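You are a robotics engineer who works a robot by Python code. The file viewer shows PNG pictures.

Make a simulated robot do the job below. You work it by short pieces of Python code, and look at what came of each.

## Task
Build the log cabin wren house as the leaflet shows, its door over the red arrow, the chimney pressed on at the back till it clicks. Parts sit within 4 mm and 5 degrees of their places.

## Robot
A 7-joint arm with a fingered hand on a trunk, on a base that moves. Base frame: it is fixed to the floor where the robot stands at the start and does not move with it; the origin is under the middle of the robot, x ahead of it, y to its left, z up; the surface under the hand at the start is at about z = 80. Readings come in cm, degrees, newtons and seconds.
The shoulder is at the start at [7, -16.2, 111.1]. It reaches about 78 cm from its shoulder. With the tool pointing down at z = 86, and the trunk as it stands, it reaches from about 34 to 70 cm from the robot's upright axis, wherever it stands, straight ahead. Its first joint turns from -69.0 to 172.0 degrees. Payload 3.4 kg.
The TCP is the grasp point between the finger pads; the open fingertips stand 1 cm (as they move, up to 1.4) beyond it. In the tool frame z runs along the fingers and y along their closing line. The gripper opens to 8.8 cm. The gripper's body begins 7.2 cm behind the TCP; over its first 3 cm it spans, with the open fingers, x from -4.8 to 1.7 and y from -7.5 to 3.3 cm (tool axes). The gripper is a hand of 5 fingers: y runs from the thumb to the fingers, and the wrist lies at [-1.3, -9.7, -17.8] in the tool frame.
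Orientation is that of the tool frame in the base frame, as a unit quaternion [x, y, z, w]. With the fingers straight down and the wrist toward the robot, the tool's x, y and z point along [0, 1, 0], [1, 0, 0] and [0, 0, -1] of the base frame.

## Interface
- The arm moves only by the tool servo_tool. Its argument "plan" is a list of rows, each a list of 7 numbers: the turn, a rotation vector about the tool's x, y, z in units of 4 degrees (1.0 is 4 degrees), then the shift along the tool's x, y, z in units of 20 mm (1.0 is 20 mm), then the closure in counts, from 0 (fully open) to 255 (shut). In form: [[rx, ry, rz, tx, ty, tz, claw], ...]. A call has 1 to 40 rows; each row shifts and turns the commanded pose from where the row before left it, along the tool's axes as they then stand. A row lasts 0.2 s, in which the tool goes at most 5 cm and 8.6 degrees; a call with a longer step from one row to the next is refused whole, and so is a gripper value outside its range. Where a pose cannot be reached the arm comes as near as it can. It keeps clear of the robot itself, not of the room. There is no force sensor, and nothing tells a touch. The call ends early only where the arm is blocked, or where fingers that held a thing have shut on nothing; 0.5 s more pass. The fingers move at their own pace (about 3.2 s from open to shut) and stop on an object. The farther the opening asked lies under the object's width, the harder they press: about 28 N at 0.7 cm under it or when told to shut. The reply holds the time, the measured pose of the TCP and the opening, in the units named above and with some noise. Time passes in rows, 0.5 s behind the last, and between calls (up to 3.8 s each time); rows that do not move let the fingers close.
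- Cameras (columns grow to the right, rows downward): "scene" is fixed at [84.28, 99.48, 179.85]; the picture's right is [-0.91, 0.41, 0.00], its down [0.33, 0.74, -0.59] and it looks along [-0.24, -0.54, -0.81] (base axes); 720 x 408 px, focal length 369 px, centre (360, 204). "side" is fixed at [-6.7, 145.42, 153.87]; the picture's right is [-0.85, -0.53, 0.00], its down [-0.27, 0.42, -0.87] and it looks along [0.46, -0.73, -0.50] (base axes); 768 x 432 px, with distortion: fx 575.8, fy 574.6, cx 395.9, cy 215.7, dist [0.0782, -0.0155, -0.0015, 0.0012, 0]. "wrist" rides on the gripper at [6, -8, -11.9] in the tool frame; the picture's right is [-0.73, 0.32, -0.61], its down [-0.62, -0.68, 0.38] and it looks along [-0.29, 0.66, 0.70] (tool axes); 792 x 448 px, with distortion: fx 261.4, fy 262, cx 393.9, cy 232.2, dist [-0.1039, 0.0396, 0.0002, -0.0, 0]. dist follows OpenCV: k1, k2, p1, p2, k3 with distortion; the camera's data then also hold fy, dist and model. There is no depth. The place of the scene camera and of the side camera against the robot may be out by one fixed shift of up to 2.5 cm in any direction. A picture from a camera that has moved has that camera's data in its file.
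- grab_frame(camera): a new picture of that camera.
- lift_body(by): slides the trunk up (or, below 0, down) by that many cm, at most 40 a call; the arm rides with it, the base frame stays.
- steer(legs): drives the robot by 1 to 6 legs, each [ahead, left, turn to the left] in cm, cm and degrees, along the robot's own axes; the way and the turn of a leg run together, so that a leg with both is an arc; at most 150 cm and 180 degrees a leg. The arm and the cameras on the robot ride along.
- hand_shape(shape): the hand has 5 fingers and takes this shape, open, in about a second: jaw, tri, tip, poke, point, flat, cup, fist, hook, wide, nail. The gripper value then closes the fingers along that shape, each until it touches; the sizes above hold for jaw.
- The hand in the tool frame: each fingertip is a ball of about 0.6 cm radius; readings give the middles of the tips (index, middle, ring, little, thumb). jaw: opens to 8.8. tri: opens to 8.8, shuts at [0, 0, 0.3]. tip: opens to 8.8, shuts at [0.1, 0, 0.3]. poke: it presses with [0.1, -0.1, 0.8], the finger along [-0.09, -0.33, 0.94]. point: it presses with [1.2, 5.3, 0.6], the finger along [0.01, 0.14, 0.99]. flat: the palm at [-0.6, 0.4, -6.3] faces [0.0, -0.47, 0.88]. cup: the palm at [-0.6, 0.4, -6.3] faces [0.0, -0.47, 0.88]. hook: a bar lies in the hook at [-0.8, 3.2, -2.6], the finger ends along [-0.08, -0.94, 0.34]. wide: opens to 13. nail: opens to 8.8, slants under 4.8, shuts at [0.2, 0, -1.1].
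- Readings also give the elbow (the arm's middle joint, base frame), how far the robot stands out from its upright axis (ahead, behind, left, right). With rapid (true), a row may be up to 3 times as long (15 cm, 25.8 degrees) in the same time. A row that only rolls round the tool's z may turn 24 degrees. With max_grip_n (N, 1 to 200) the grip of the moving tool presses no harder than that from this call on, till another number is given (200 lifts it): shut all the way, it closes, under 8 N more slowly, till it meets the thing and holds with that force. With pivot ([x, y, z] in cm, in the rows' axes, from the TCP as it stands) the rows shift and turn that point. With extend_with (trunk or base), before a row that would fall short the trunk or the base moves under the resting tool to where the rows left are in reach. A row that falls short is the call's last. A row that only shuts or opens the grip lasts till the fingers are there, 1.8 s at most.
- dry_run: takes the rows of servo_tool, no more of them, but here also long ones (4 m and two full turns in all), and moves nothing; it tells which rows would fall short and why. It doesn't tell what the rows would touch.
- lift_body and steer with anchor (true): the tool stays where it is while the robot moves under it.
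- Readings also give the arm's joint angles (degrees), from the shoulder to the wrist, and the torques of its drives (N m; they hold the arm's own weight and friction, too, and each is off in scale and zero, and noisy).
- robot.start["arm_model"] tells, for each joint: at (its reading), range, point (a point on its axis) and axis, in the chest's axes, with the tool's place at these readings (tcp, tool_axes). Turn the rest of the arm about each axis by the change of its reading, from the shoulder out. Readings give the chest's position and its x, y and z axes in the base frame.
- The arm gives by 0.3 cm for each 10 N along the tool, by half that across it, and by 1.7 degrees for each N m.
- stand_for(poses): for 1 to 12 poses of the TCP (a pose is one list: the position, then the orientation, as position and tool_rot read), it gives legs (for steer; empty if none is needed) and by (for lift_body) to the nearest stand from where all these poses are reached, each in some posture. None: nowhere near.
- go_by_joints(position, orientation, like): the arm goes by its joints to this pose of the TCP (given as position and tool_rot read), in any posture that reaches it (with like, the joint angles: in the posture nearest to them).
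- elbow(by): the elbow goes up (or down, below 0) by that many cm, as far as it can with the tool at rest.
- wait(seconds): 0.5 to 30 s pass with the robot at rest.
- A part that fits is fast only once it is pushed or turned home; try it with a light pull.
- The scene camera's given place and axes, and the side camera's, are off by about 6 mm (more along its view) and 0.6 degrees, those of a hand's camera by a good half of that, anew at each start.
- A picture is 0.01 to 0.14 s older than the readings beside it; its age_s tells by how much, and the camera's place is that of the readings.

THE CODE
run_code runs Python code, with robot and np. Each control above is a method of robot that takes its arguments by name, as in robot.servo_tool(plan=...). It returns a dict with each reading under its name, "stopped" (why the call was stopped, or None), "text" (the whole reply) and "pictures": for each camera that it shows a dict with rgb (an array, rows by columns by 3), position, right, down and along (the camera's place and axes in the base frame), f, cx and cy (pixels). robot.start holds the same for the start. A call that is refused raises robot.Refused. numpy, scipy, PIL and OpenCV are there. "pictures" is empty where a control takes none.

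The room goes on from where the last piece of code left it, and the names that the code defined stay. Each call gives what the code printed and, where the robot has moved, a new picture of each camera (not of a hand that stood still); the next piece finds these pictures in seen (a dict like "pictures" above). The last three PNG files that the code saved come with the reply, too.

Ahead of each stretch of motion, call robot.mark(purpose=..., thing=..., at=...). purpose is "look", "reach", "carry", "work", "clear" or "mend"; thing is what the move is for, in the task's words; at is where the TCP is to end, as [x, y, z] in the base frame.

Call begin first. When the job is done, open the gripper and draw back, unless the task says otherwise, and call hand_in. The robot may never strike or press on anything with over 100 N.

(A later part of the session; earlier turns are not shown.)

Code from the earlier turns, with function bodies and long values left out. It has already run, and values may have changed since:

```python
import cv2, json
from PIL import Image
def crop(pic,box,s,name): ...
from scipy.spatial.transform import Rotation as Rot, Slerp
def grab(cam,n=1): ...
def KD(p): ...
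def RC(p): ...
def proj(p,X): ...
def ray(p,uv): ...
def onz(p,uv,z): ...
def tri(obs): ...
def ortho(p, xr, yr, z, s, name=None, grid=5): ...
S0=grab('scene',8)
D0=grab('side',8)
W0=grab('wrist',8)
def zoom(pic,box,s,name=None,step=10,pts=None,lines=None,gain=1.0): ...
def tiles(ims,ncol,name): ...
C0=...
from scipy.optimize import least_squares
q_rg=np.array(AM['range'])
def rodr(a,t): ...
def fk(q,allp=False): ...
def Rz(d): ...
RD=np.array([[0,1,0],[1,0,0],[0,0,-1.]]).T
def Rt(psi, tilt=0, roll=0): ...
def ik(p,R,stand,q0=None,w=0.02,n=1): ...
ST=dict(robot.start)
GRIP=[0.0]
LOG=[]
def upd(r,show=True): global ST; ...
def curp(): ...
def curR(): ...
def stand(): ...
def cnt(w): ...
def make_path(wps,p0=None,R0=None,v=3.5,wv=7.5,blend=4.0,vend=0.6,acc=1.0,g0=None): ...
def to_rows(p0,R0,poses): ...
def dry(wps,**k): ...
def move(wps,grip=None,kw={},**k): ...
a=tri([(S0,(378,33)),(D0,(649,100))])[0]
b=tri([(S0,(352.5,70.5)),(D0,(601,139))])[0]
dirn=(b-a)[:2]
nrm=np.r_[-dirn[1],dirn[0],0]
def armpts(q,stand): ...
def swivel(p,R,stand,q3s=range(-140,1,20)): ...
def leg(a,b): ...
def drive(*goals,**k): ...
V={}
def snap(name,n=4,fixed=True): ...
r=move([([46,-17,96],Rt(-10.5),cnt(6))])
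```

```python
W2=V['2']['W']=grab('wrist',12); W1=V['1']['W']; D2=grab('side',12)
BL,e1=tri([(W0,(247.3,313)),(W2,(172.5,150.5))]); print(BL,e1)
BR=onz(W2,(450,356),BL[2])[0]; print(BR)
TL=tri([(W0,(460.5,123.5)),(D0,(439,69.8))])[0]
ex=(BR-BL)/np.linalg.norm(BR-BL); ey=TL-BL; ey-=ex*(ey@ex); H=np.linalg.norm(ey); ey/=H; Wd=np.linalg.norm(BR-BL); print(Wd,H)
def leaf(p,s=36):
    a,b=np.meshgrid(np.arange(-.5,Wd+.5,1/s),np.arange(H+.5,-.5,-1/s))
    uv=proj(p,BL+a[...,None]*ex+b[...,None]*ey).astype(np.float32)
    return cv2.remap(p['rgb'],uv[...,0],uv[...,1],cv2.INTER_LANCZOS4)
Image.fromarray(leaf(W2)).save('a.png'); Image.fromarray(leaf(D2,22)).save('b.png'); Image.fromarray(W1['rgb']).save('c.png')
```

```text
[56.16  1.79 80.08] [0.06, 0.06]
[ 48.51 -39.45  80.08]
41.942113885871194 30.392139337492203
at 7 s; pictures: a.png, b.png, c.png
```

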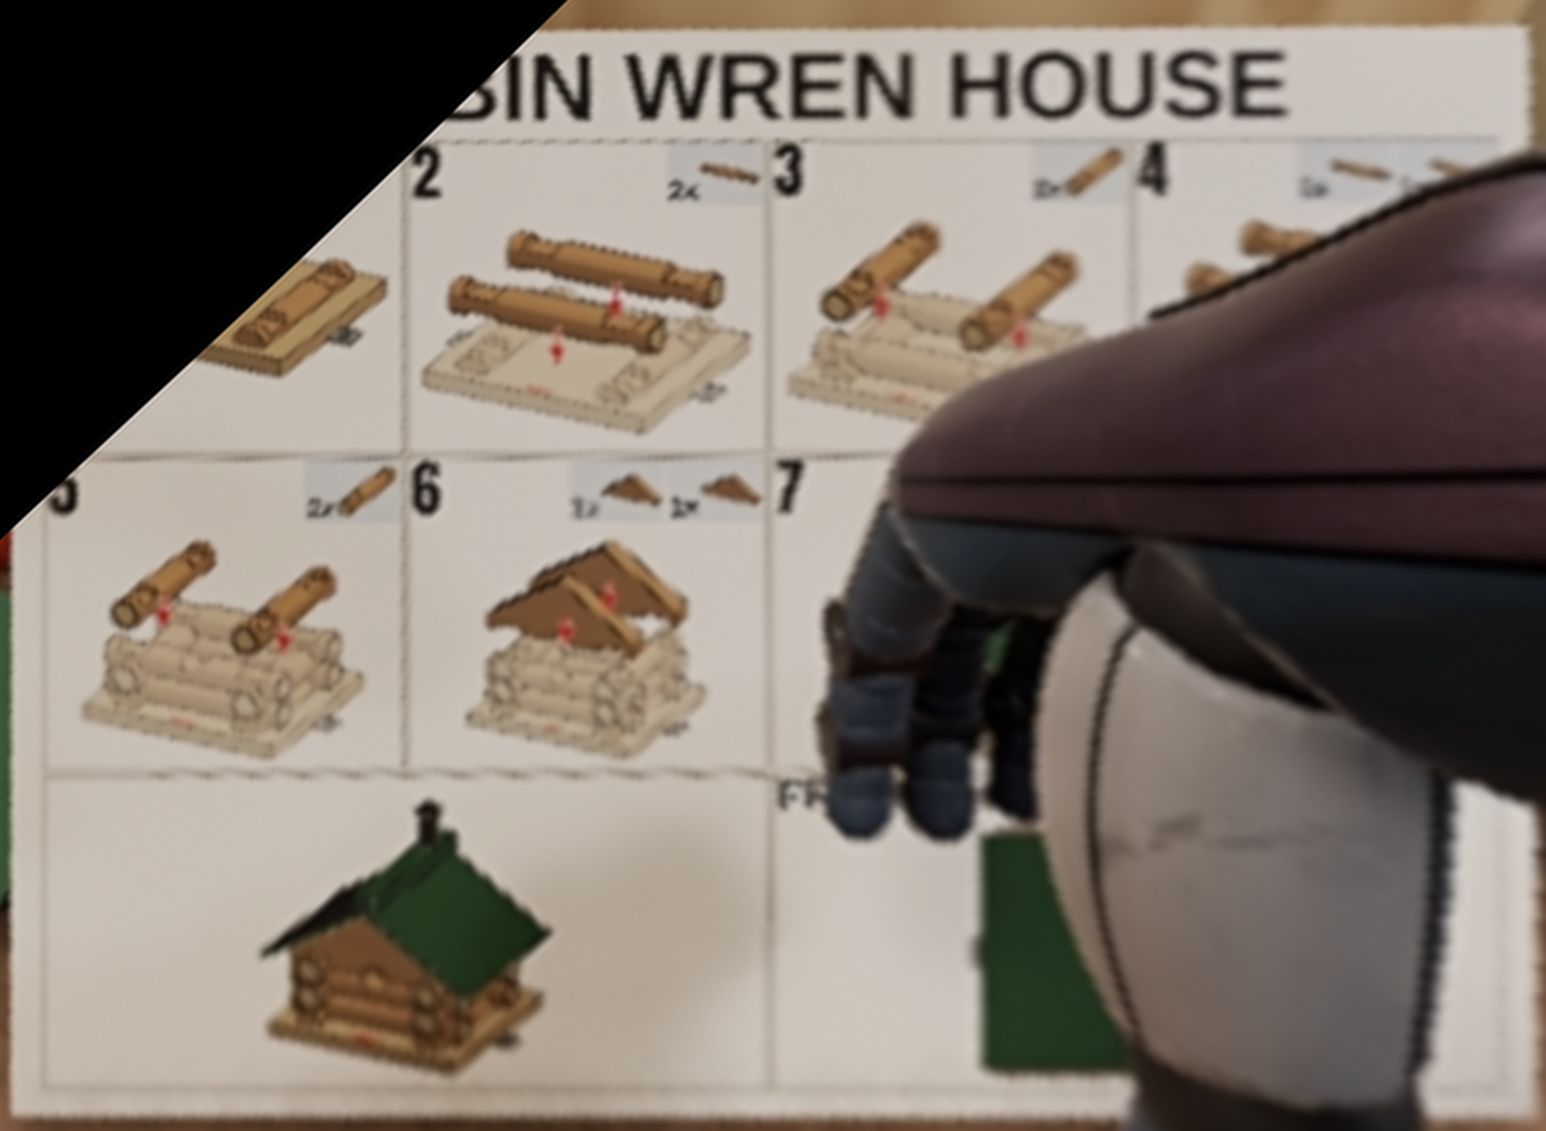

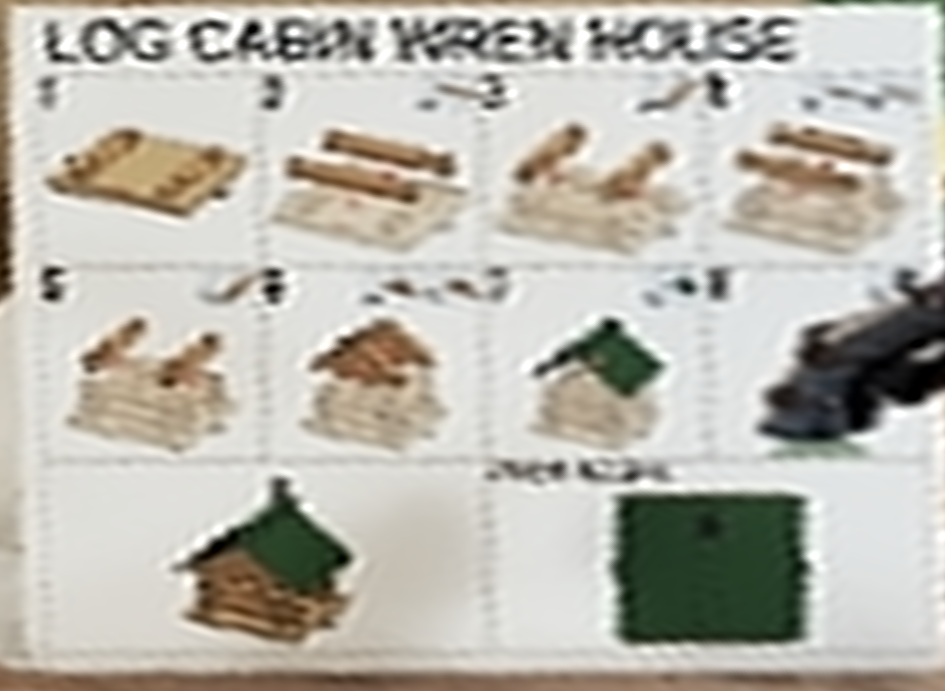

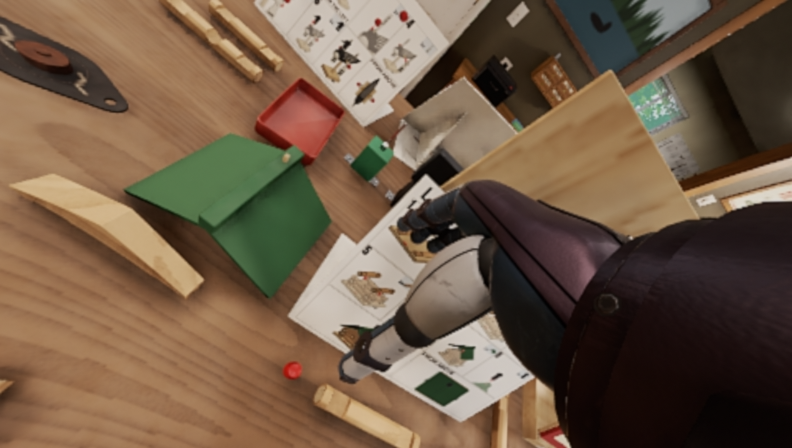

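```python
zoom(W1,(0,60,480,448),3,'a.png',step=20)
zoom(W2,(120,90,400,400),4.5,'b.png',step=20)
tiles([zoom(W0,(385,200,455,270),7,gain=1.8),zoom(W0,(325,330,395,400),7,gain=1.8),zoom(W2,(380,200,450,270),7,gain=1.8),zoom(W2,(335,305,405,375),7,gain=1.8)],2,'c.png')
```

```text
at 7 s; pictures: a.png, b.png, c.png
```

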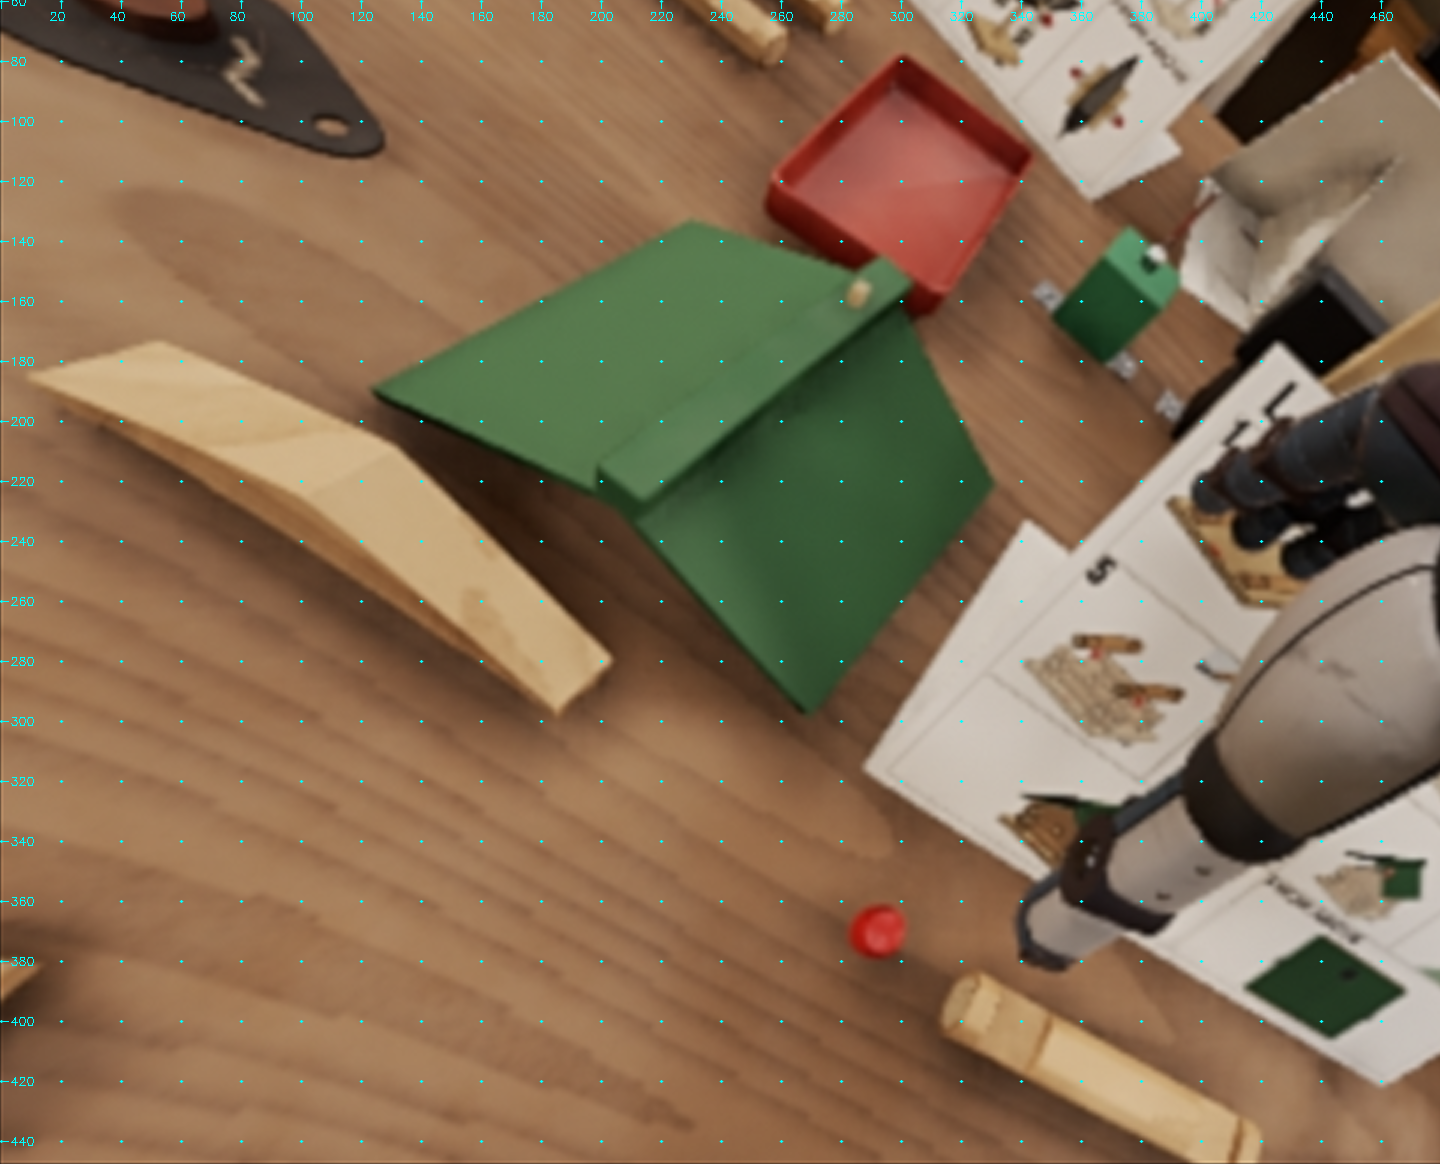

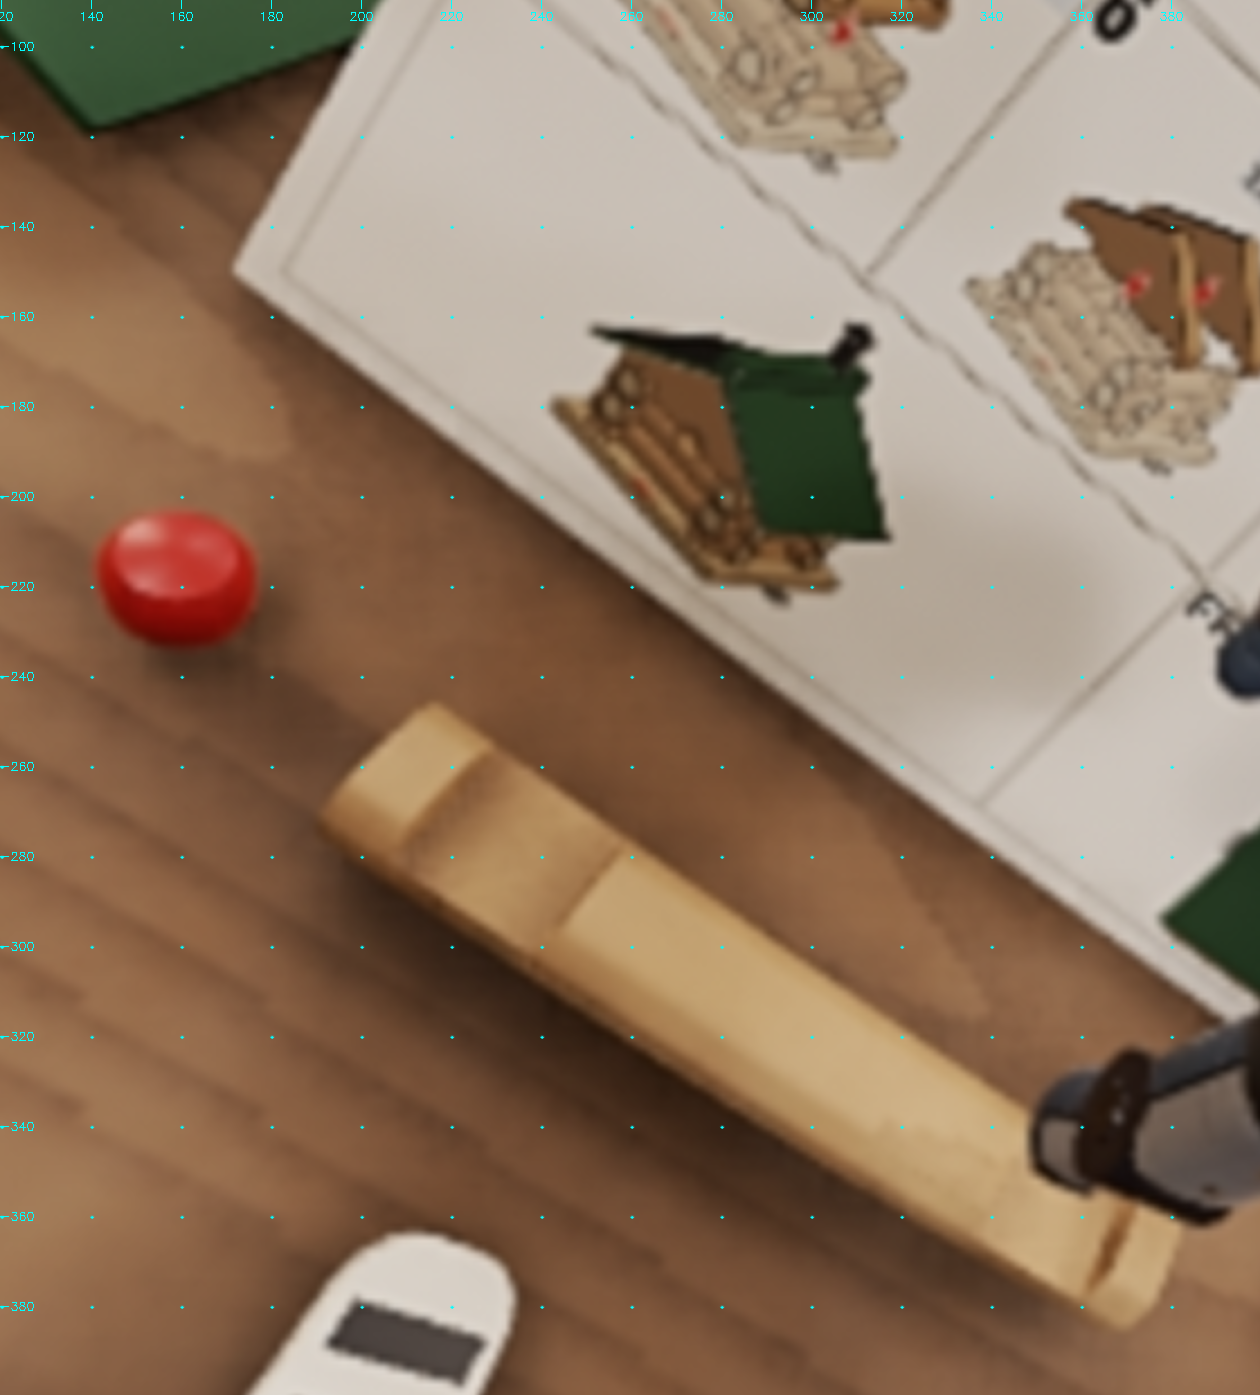

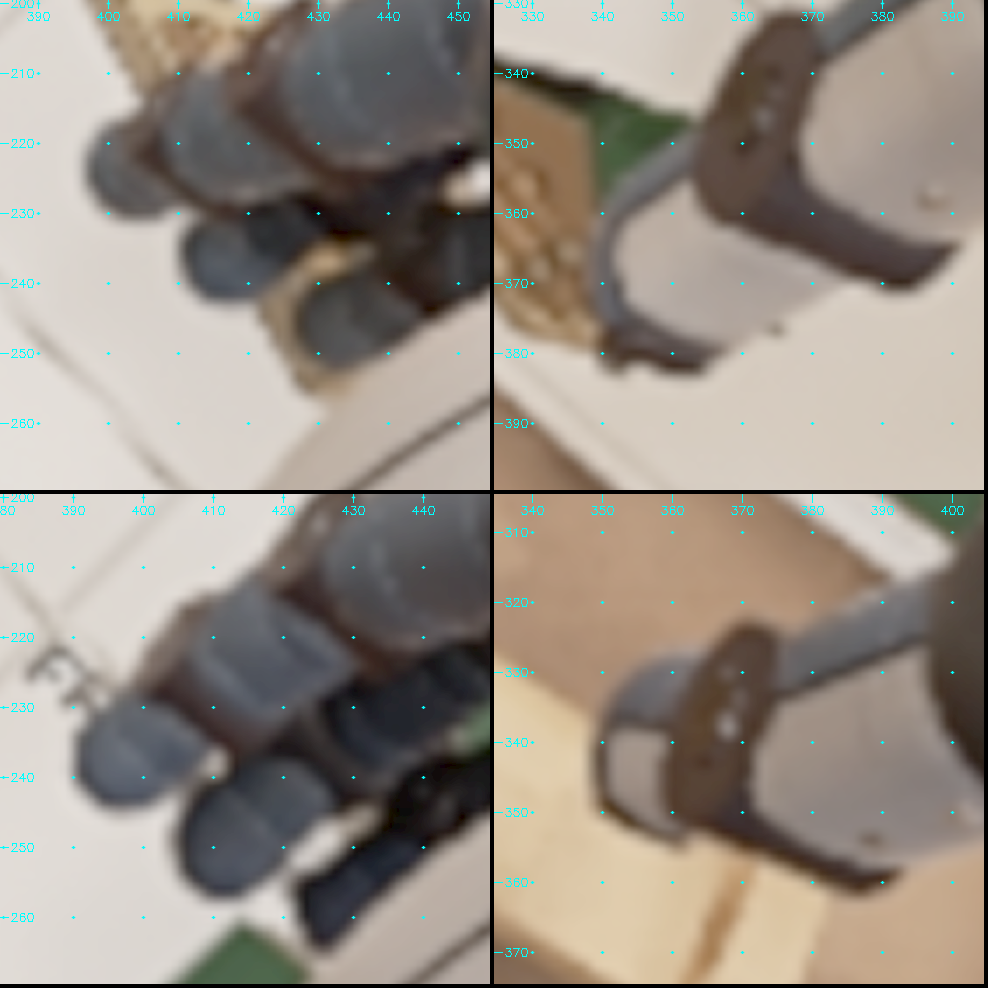

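```python
def avg(ps):
    p=dict(ps[0]); p['rgb']=np.mean([q['rgb'].astype(float) for q in ps],0).round().astype(np.uint8); return p
tiles([zoom(S0,(365,185,485,275),8),zoom(D0,(372,205,522,312),6.5)],1,'a.png')
tiles([zoom(S0,(0,125,280,400),3,step=20),zoom(D0,(140,40,345,245),4,step=20)],2,'b.png')
```

```text
at 7 s; pictures: a.png, b.png
```

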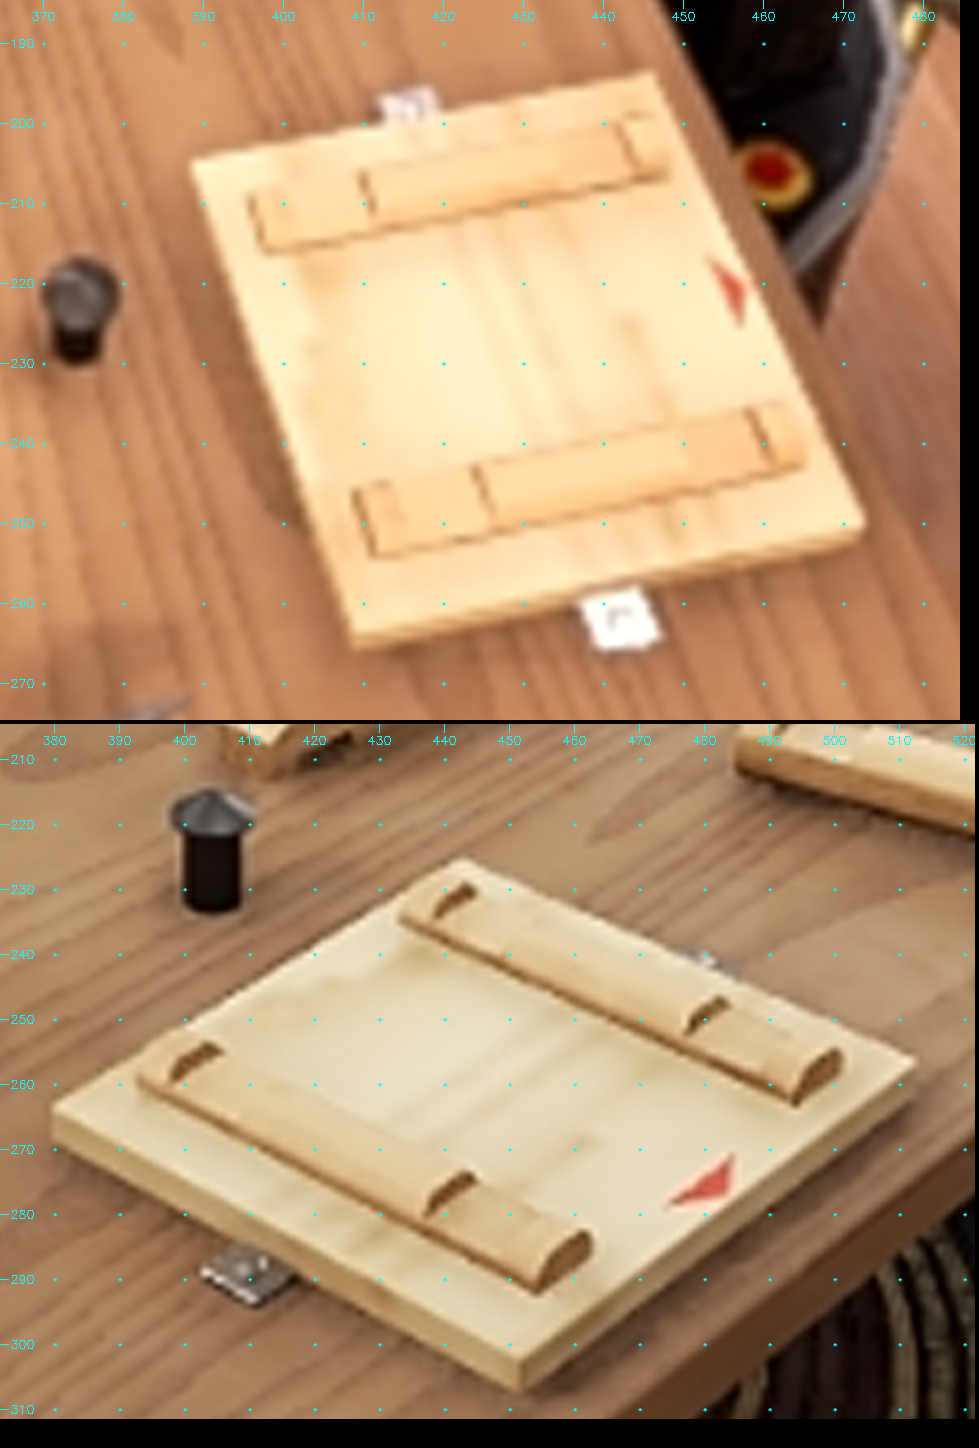

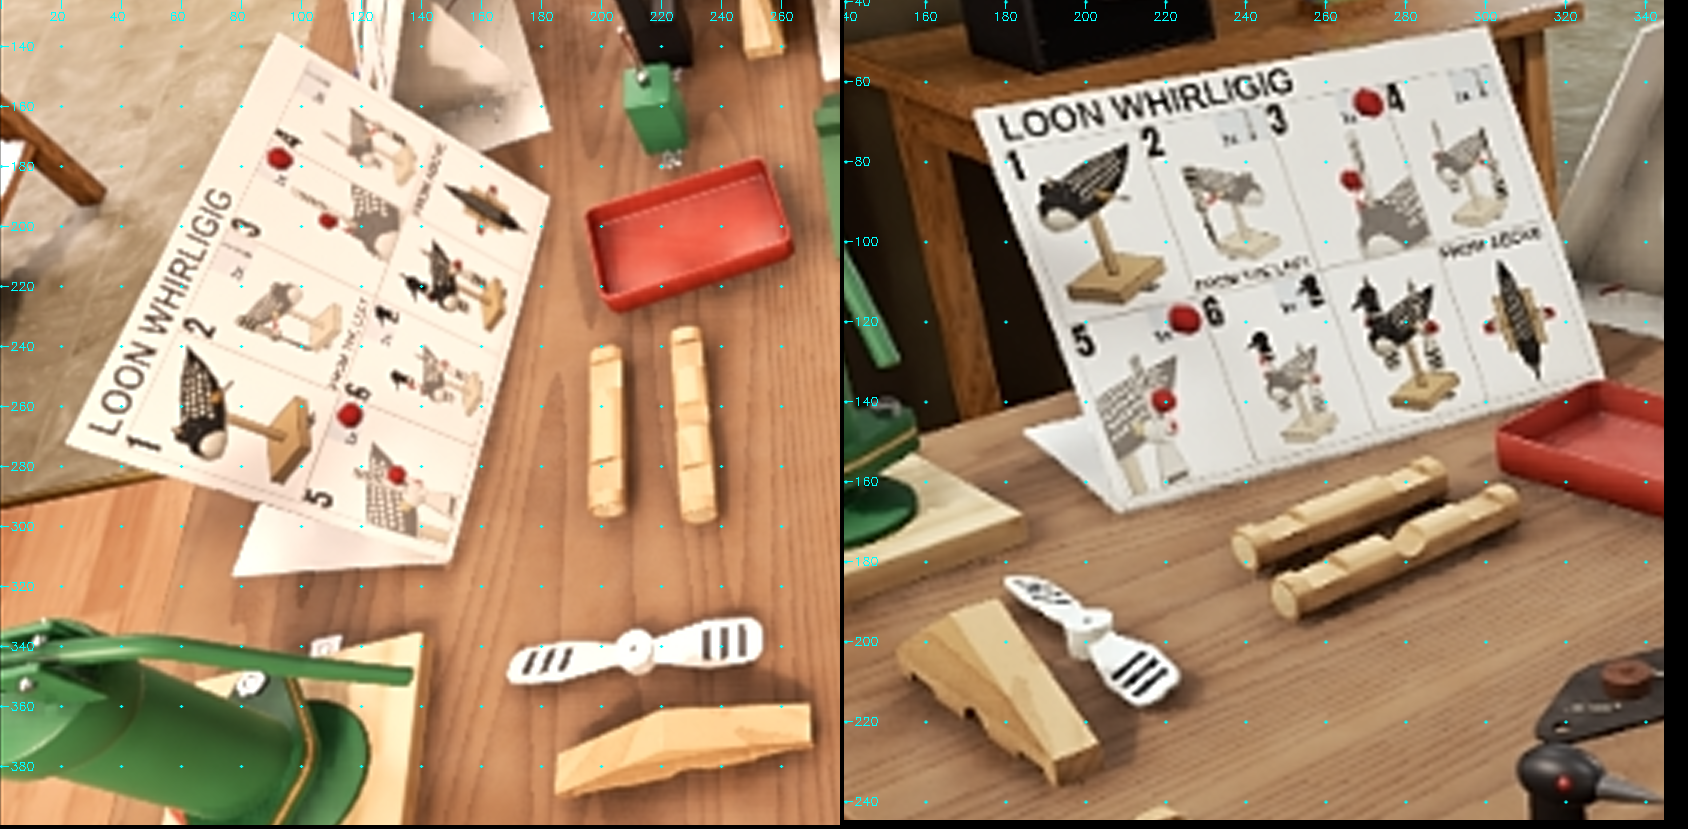

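```python
def redc(p,uv,r=5):
    im=p['rgb'].astype(float); u,v=uv
    for it in range(3):
        x0,y0=int(round(u)),int(round(v)); Y,X=np.mgrid[max(0,y0-r):y0+r+1,x0-r:x0+r+1]
        c=im[Y,X]; w=(c[...,0]-c[...,1])/(c[...,0]+c[...,1]+1); w=np.clip(w-(w.min()+.3*(w.max()-w.min())),0,.4*(w.max()-w.min()))
        u,v=(w*X).sum()/w.sum(),(w*Y).sum()/w.sum()
    return (round(u,2),round(v,2))
OB={}
for k,o in C0.items():
    if k in('thumb','index'): continue
    OB[k]={('0' if c=='W' else c):uv for c,uv in o.items()}
def add(view,**k):
    for n,uv in k.items(): OB.setdefault(n,{})[view]=uv
add('1',bead=(292,370),leafBL=(287,315.7),leafTL=(425.5,173.3),roofLF=(123.5,189.5),roofLB=(230,132.7),roofRF=(268.5,298),ridgeLF=(198.5,214.5),ridgeRF=(214.5,227),ridgeLB=(294,144.5),ridgeRB=(304,154.5),peg=(287,155.5),leafBR=(460.5,421.5),roofRB=(331.3,221),hole=(109.8,101.5),leafBack=(341.5,232.7),loonBR=(363,126.5),gabR1=(204,279.3),gabR0=(185.3,297.8),gabL0=(8,185.5),gabL1=(52.5,173))
add('0',roofRB=(331.7,207),hole=(79.5,14.3),loonBR=(388,119.5),gabR1=(138,240),gabR0=(99.5,258))
add('2',bead=(159,218.3),leafBL=(171.3,149.7),leafBR=(450,356),roofRF=(140,117.5))
add('S',leafBack=(274.3,151.7),loonBR=(183,190.5),loonTL=(21,272.3),loonTR=(92.7,134.7),loonBL=(150,312.5),loonBack=(77,316.7),bFR=(446.2,193.5),bFL=(473,250),bBL=(408.7,264),bBR=(388.3,204.8),gabL0=(355.8,206.5),gabL1=(346.5,207.7),gabR0=(347.3,161.6),gabR1=(338.5,162.7),chim=(374.7,221),hub=(211.3,340.7),gdA=(269.8,359),gdB=(270,372.5))
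add('D',loonTL=(172,67),loonTR=(300.7,46.3),loonBL=(207.7,167.8),loonBack=(183.8,147.3),bFR=(513,256.7),bFL=(451.5,301.7),bBL=(379.5,263.5),bBR=(442.5,225),gabL0=(413,207.7),gabL1=(405.3,204.3),chim=(404,214.7),hub=(201,194.7),gdA=(203.5,226),gdB=(192,229))
PIC=dict(S=S0,D=D0); PIC.update({k:V[k]['W'] for k in V})
for n,o in dict(r1=dict(S=(93,177),D=(271,65),**{'1':(404,17)}),r2=dict(S=(116,263),D=(225,119)),r3=dict(S=(132,283),D=(219.5,140)),r4=dict(S=(109,198),D=(266.5,84.5),**{'1':(378,22)}),arrow=dict(S=(456,221),D=(481,276))).items():
    OB[n]={c:redc(PIC[c],uv,7 if n=='arrow' else 5) for c,uv in o.items()}
# fingertip observations: (view, camera, finger, uv, sigma)
TOB=[('0','W',0,(403.8,224),.7),('0','W',1,(417.2,235.8),.7),('0','W',2,(433.5,245.3),.7),('2','W',0,(397.3,237.5),.7),('2','W',1,(411.5,250.2),.7),
 ('0','S',4,(328.3,83),1),('0','S',0,(300.5,91.5),1),('0','D',4,(502,93.5),1),('0','D',0,(468.3,89),1)]
ONT=dict(leafBL=.1,leafBR=.1,leafBack=.1,loonBR=.1,loonBL=.1,loonBack=.1)
SAMEZ=[('bFR','bFL','bBL','bBR'),('gabL0','gabL1','gabR0','gabR1','gdA','gdB'),('roofLF','roofLB','roofRF','roofRB'),('ridgeLF','ridgeLB','ridgeRF','ridgeRB')]
def pert(p,d):
    R=RC(p); q=dict(p); R2=Rot.from_rotvec(np.radians(d[3:6])).as_matrix().T@R
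    q['position']=p['position']+R.T@d[:3]; q['right'],q['down'],q['along']=R2; return q
CAL=dict(S=np.zeros(6),D=np.zeros(6),W=np.zeros(6),view={},zt=80.)
def BA(sv=(.12,.12),verbose=True):
    PIC.update({k:V[k]['W'] for k in V})
    views=sorted({c for o in OB.values() for c in o if c not in('S','D')}); names=[n for n in OB if len(OB[n])>1]
    X0=np.array([tri([(PIC[c],uv) for c,uv in OB[n].items()])[0] for n in names]); ix={n:i for i,n in enumerate(names)}
    nv=len(views)
    def un(x): return x[:6],x[6:12],x[12:18],x[18:21],x[21],x[22:22+6*nv].reshape(nv,6),x[22+6*nv:].reshape(-1,3)
    obs={c:([ix[n] for n in names if c in OB[n]],np.array([OB[n][c] for n in names if c in OB[n]])) for c in ['S','D']+views}
    def f(x,rep=False):
        s,d,w,sh,zt,vv,X=un(x); cams=dict(S=pert(S0,s),D=pert(D0,d))
        for i,c in enumerate(views): cams[c]=pert(PIC[c],w+vv[i])
        r=[]
        for c,(ii,uv) in obs.items():
            e=proj(cams[c],X[ii])-uv; r.append(e.ravel()/(.4 if c in('S','D') else .6))
            if rep: print(c,'rms %.2f'%np.sqrt((e**2).mean()),[(names[i],a.round(1).tolist()) for i,a in zip(ii,e) if np.abs(a).max()>1])
        for vw,c,fi,uv,sg in TOB:
            st=V[vw]['st']; T=Rot.from_quat(st['tool_rot']).as_matrix()@st['fingertips'][fi]+st['position']
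            e=proj(pert(PIC[vw],w) if c=='W' else cams[c],T)-uv; r.append(e/sg)
            if rep: print(vw,c,fi,e.round(1),end='; ')
        r+=[(RC(S0).T@s[:3]-sh)/.6,(RC(D0).T@d[:3]-sh)/.6,s[3:]/.6,d[3:]/.6,sh/1.5,w[:3]/.35,w[3:]/.35,(vv[:,:3]/sv[0]).ravel(),(vv[:,3:]/sv[1]).ravel(),[(zt-80)/.5]]
        r.append([(X[ix[n],2]-zt-h)/.05 for n,h in ONT.items()])
        for g in SAMEZ:
            z=X[[ix[n] for n in g],2]; r.append((z-z.mean())/.05)
        return np.concatenate(r)
    x0=np.r_[np.zeros(21),80,np.zeros(6*nv),X0.ravel()]
    sol=least_squares(f,x0,loss='soft_l1',f_scale=1.5)
    s,d,w,sh,zt,vv,X=un(sol.x); f(sol.x,verbose)
    sd=np.sqrt(np.diag(np.linalg.inv(sol.jac.T@sol.jac)))
    CAL.update(S=s,D=d,W=w,view=dict(zip(views,vv)),zt=zt,X=dict(zip(names,X)))
    print('\nS',s,'D',d,'W',w,'+-',sd[12:18],'zt %.2f +- %.2f'%(zt,sd[21])); print(dict(zip(views,vv)))
    return dict(zip(names,X))
X=BA()
for n in X: print(n,X[n],end='; ')
def cam(c):
    if isinstance(c,dict): return pert(c,CAL['W'])
    if c=='S': return pert(S0,CAL['S'])
    if c=='D': return pert(D0,CAL['D'])
    return pert(V[c]['W'],CAL['W']+CAL['view'].get(c,0))
def camS(n): return pert(V[n]['S'],CAL['S'])
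def camD(n): return pert(V[n]['D'],CAL['D'])
```

```text
S rms 1.10 [('chim', [0.1, -1.2]), ('arrow', [-0.1, 8.7])]
D rms 0.31 [('leafBL', [1.2, -0.2])]
0 rms 0.28 [('leafBL', [-0.2, -1.1])]
1 rms 0.27 []
2 rms 0.29 []
0 W 0 [-0.5 -0.3]; 0 W 1 [-0.9  0.1]; 0 W 2 [-0.8 -0. ]; 2 W 0 [1.3 1.2]; 2 W 1 [ 2.  -0.6]; 0 S 4 [0.4 0.2]; 0 S 0 [0.4 0.1]; 0 D 4 [-0.1 -0.3]; 0 D 0 [ 0.2 -0.9]; 
S [-0.66  0.86  1.6   0.23 -0.31 -0.31] D [-0.13  0.51  0.95  0.11  0.05  0.18] W [ 0.23 -0.02 -0.07  0.02 -0.14 -0.01] +- [0.08 0.07 0.19 0.18 0.21 0.2 ] zt 80.10 +- 0.20
{'0': array([-0.09,  0.03, -0.04, -0.01, -0.04, -0.08]), '1': array([-0.02, -0.06,  0.05,  0.06, -0.03,  0.06]), '2': array([ 0.13,  0.01, -0.06, -0.04,  0.06,  0.03])}
bead [49.06 -1.84 80.86]; leafBL [56.19  1.82 80.18]; leafTL [ 70.98  -0.94 106.3 ]; roofLF [62.92 29.2  80.55]; roofLB [81.2  25.09 80.55]; roofRF [57.49  5.48 80.54]; ridgeLF [60.51 18.39 89.69]; ridgeRF [60.   16.25 89.73]; ridgeLB [78.74 14.28 89.68]; ridgeRB [78.13 12.15 89.7 ]; peg [74.67 14.03 91.14]; leafBR [ 48.47 -39.84  80.21]; roofRB [75.91  1.34 80.55]; hole [74.44 38.76 80.13]; leafBack [75.01 -1.6  80.19]; loonBR [108.4    3.79  80.2 ]; gabR1 [55.99 14.61 81.75]; gabR0 [53.09 15.23 81.73]; gabL0 [57.97 34.55 81.73]; gabL1 [60.82 33.88 81.73]; loonTL [136.79  38.05 106.31]; loonTR [122.45  -1.57 106.24]; loonBL [122.62  43.54  80.21]; loonBack [140.68  36.82  80.2 ]; bFR [28.29 41.51 81.33]; bFL [32.39 62.99 81.35]; bBL [51.89 59.34 81.32]; bBR [47.88 37.78 81.33]; chim [55.47 43.36 84.6 ]; hub [108.32  58.51  82.05]; gdA [95.96 68.77 81.73]; gdB [96.75 71.62 81.76]; r1 [124.48  11.23 102.6 ]; r2 [125.24  32.21  91.09]; r3 [123.88  36.62  86.42]; r4 [123.07  15.47  97.78]; arrow [30.18 53.96 82.93];
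at 7 s; pictures: none, as the robot has not moved
```

```python
OB['arrow']['S']=(456.2,220.8)
TOB=[t for t in TOB if t[0]!='2']
X=BA(verbose=False); ZT=CAL['zt']
def lortho(p,c,ang,z,hw=(13,4),s=40,grid=1,gain=1,R=None):
    # local rectified view: horizontal axis along heading ang (right = +), up = left of it
    R=Rz(ang) if R is None else R
    a,b=np.meshgrid(np.arange(-hw[0],hw[0],1/s),np.arange(hw[1],-hw[1],-1/s))
    Xw=np.array([c[0],c[1],z])+a[...,None]*R[:,0]+b[...,None]*R[:,1]
    uv=proj(p,Xw).astype(np.float32); im=cv2.remap(p['rgb'],uv[...,0],uv[...,1],cv2.INTER_CUBIC)
    if gain!=1: im=np.clip(255*(im/255.)**(1/gain),0,255).astype(np.uint8)
    for x in np.arange(-int(hw[0]),hw[0],grid):
        cc=int(round((x+hw[0])*s)); cv2.putText(im,'%g'%x,(cc-6,11),0,.38,(0,255,255),1)
        for y in np.arange(-int(hw[1]),hw[1],grid):
            cv2.circle(im,(cc,int(round((hw[1]-y)*s))),2 if x==0 or y==0 else 1,(0,0,255),-1)
    for y in np.arange(-int(hw[1]),hw[1],grid): cv2.putText(im,'%g'%y,(2,int(round((hw[1]-y)*s))+4),0,.38,(0,255,255),1)
    return im
c5=(45.6,-18.6)
tiles([lortho(cam('2'),c5,79,ZT+2.8,s=45),lortho(cam('2'),c5,79,ZT+1.4,s=45),lortho(cam('S'),c5,79,ZT+2.8,s=45)],1,'a.png')
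zoom(D0,(270,275,385,375),10,'b.png')
```

```text
S [-0.68  0.72  1.48  0.16 -0.27 -0.32] D [-0.25  0.61  0.87  0.14  0.09  0.21] W [ 0.16 -0.03 -0.17  0.01 -0.12  0.03] +- [0.08 0.07 0.2  0.18 0.21 0.2 ] zt 80.14 +- 0.20
{'0': array([-0.09,  0.02, -0.03, -0.  , -0.04, -0.08]), '1': array([-0.01, -0.06,  0.06,  0.06, -0.03,  0.05]), '2': array([ 0.13,  0.02, -0.06, -0.04,  0.06,  0.02])}
at 7 s; pictures: a.png, b.png
```

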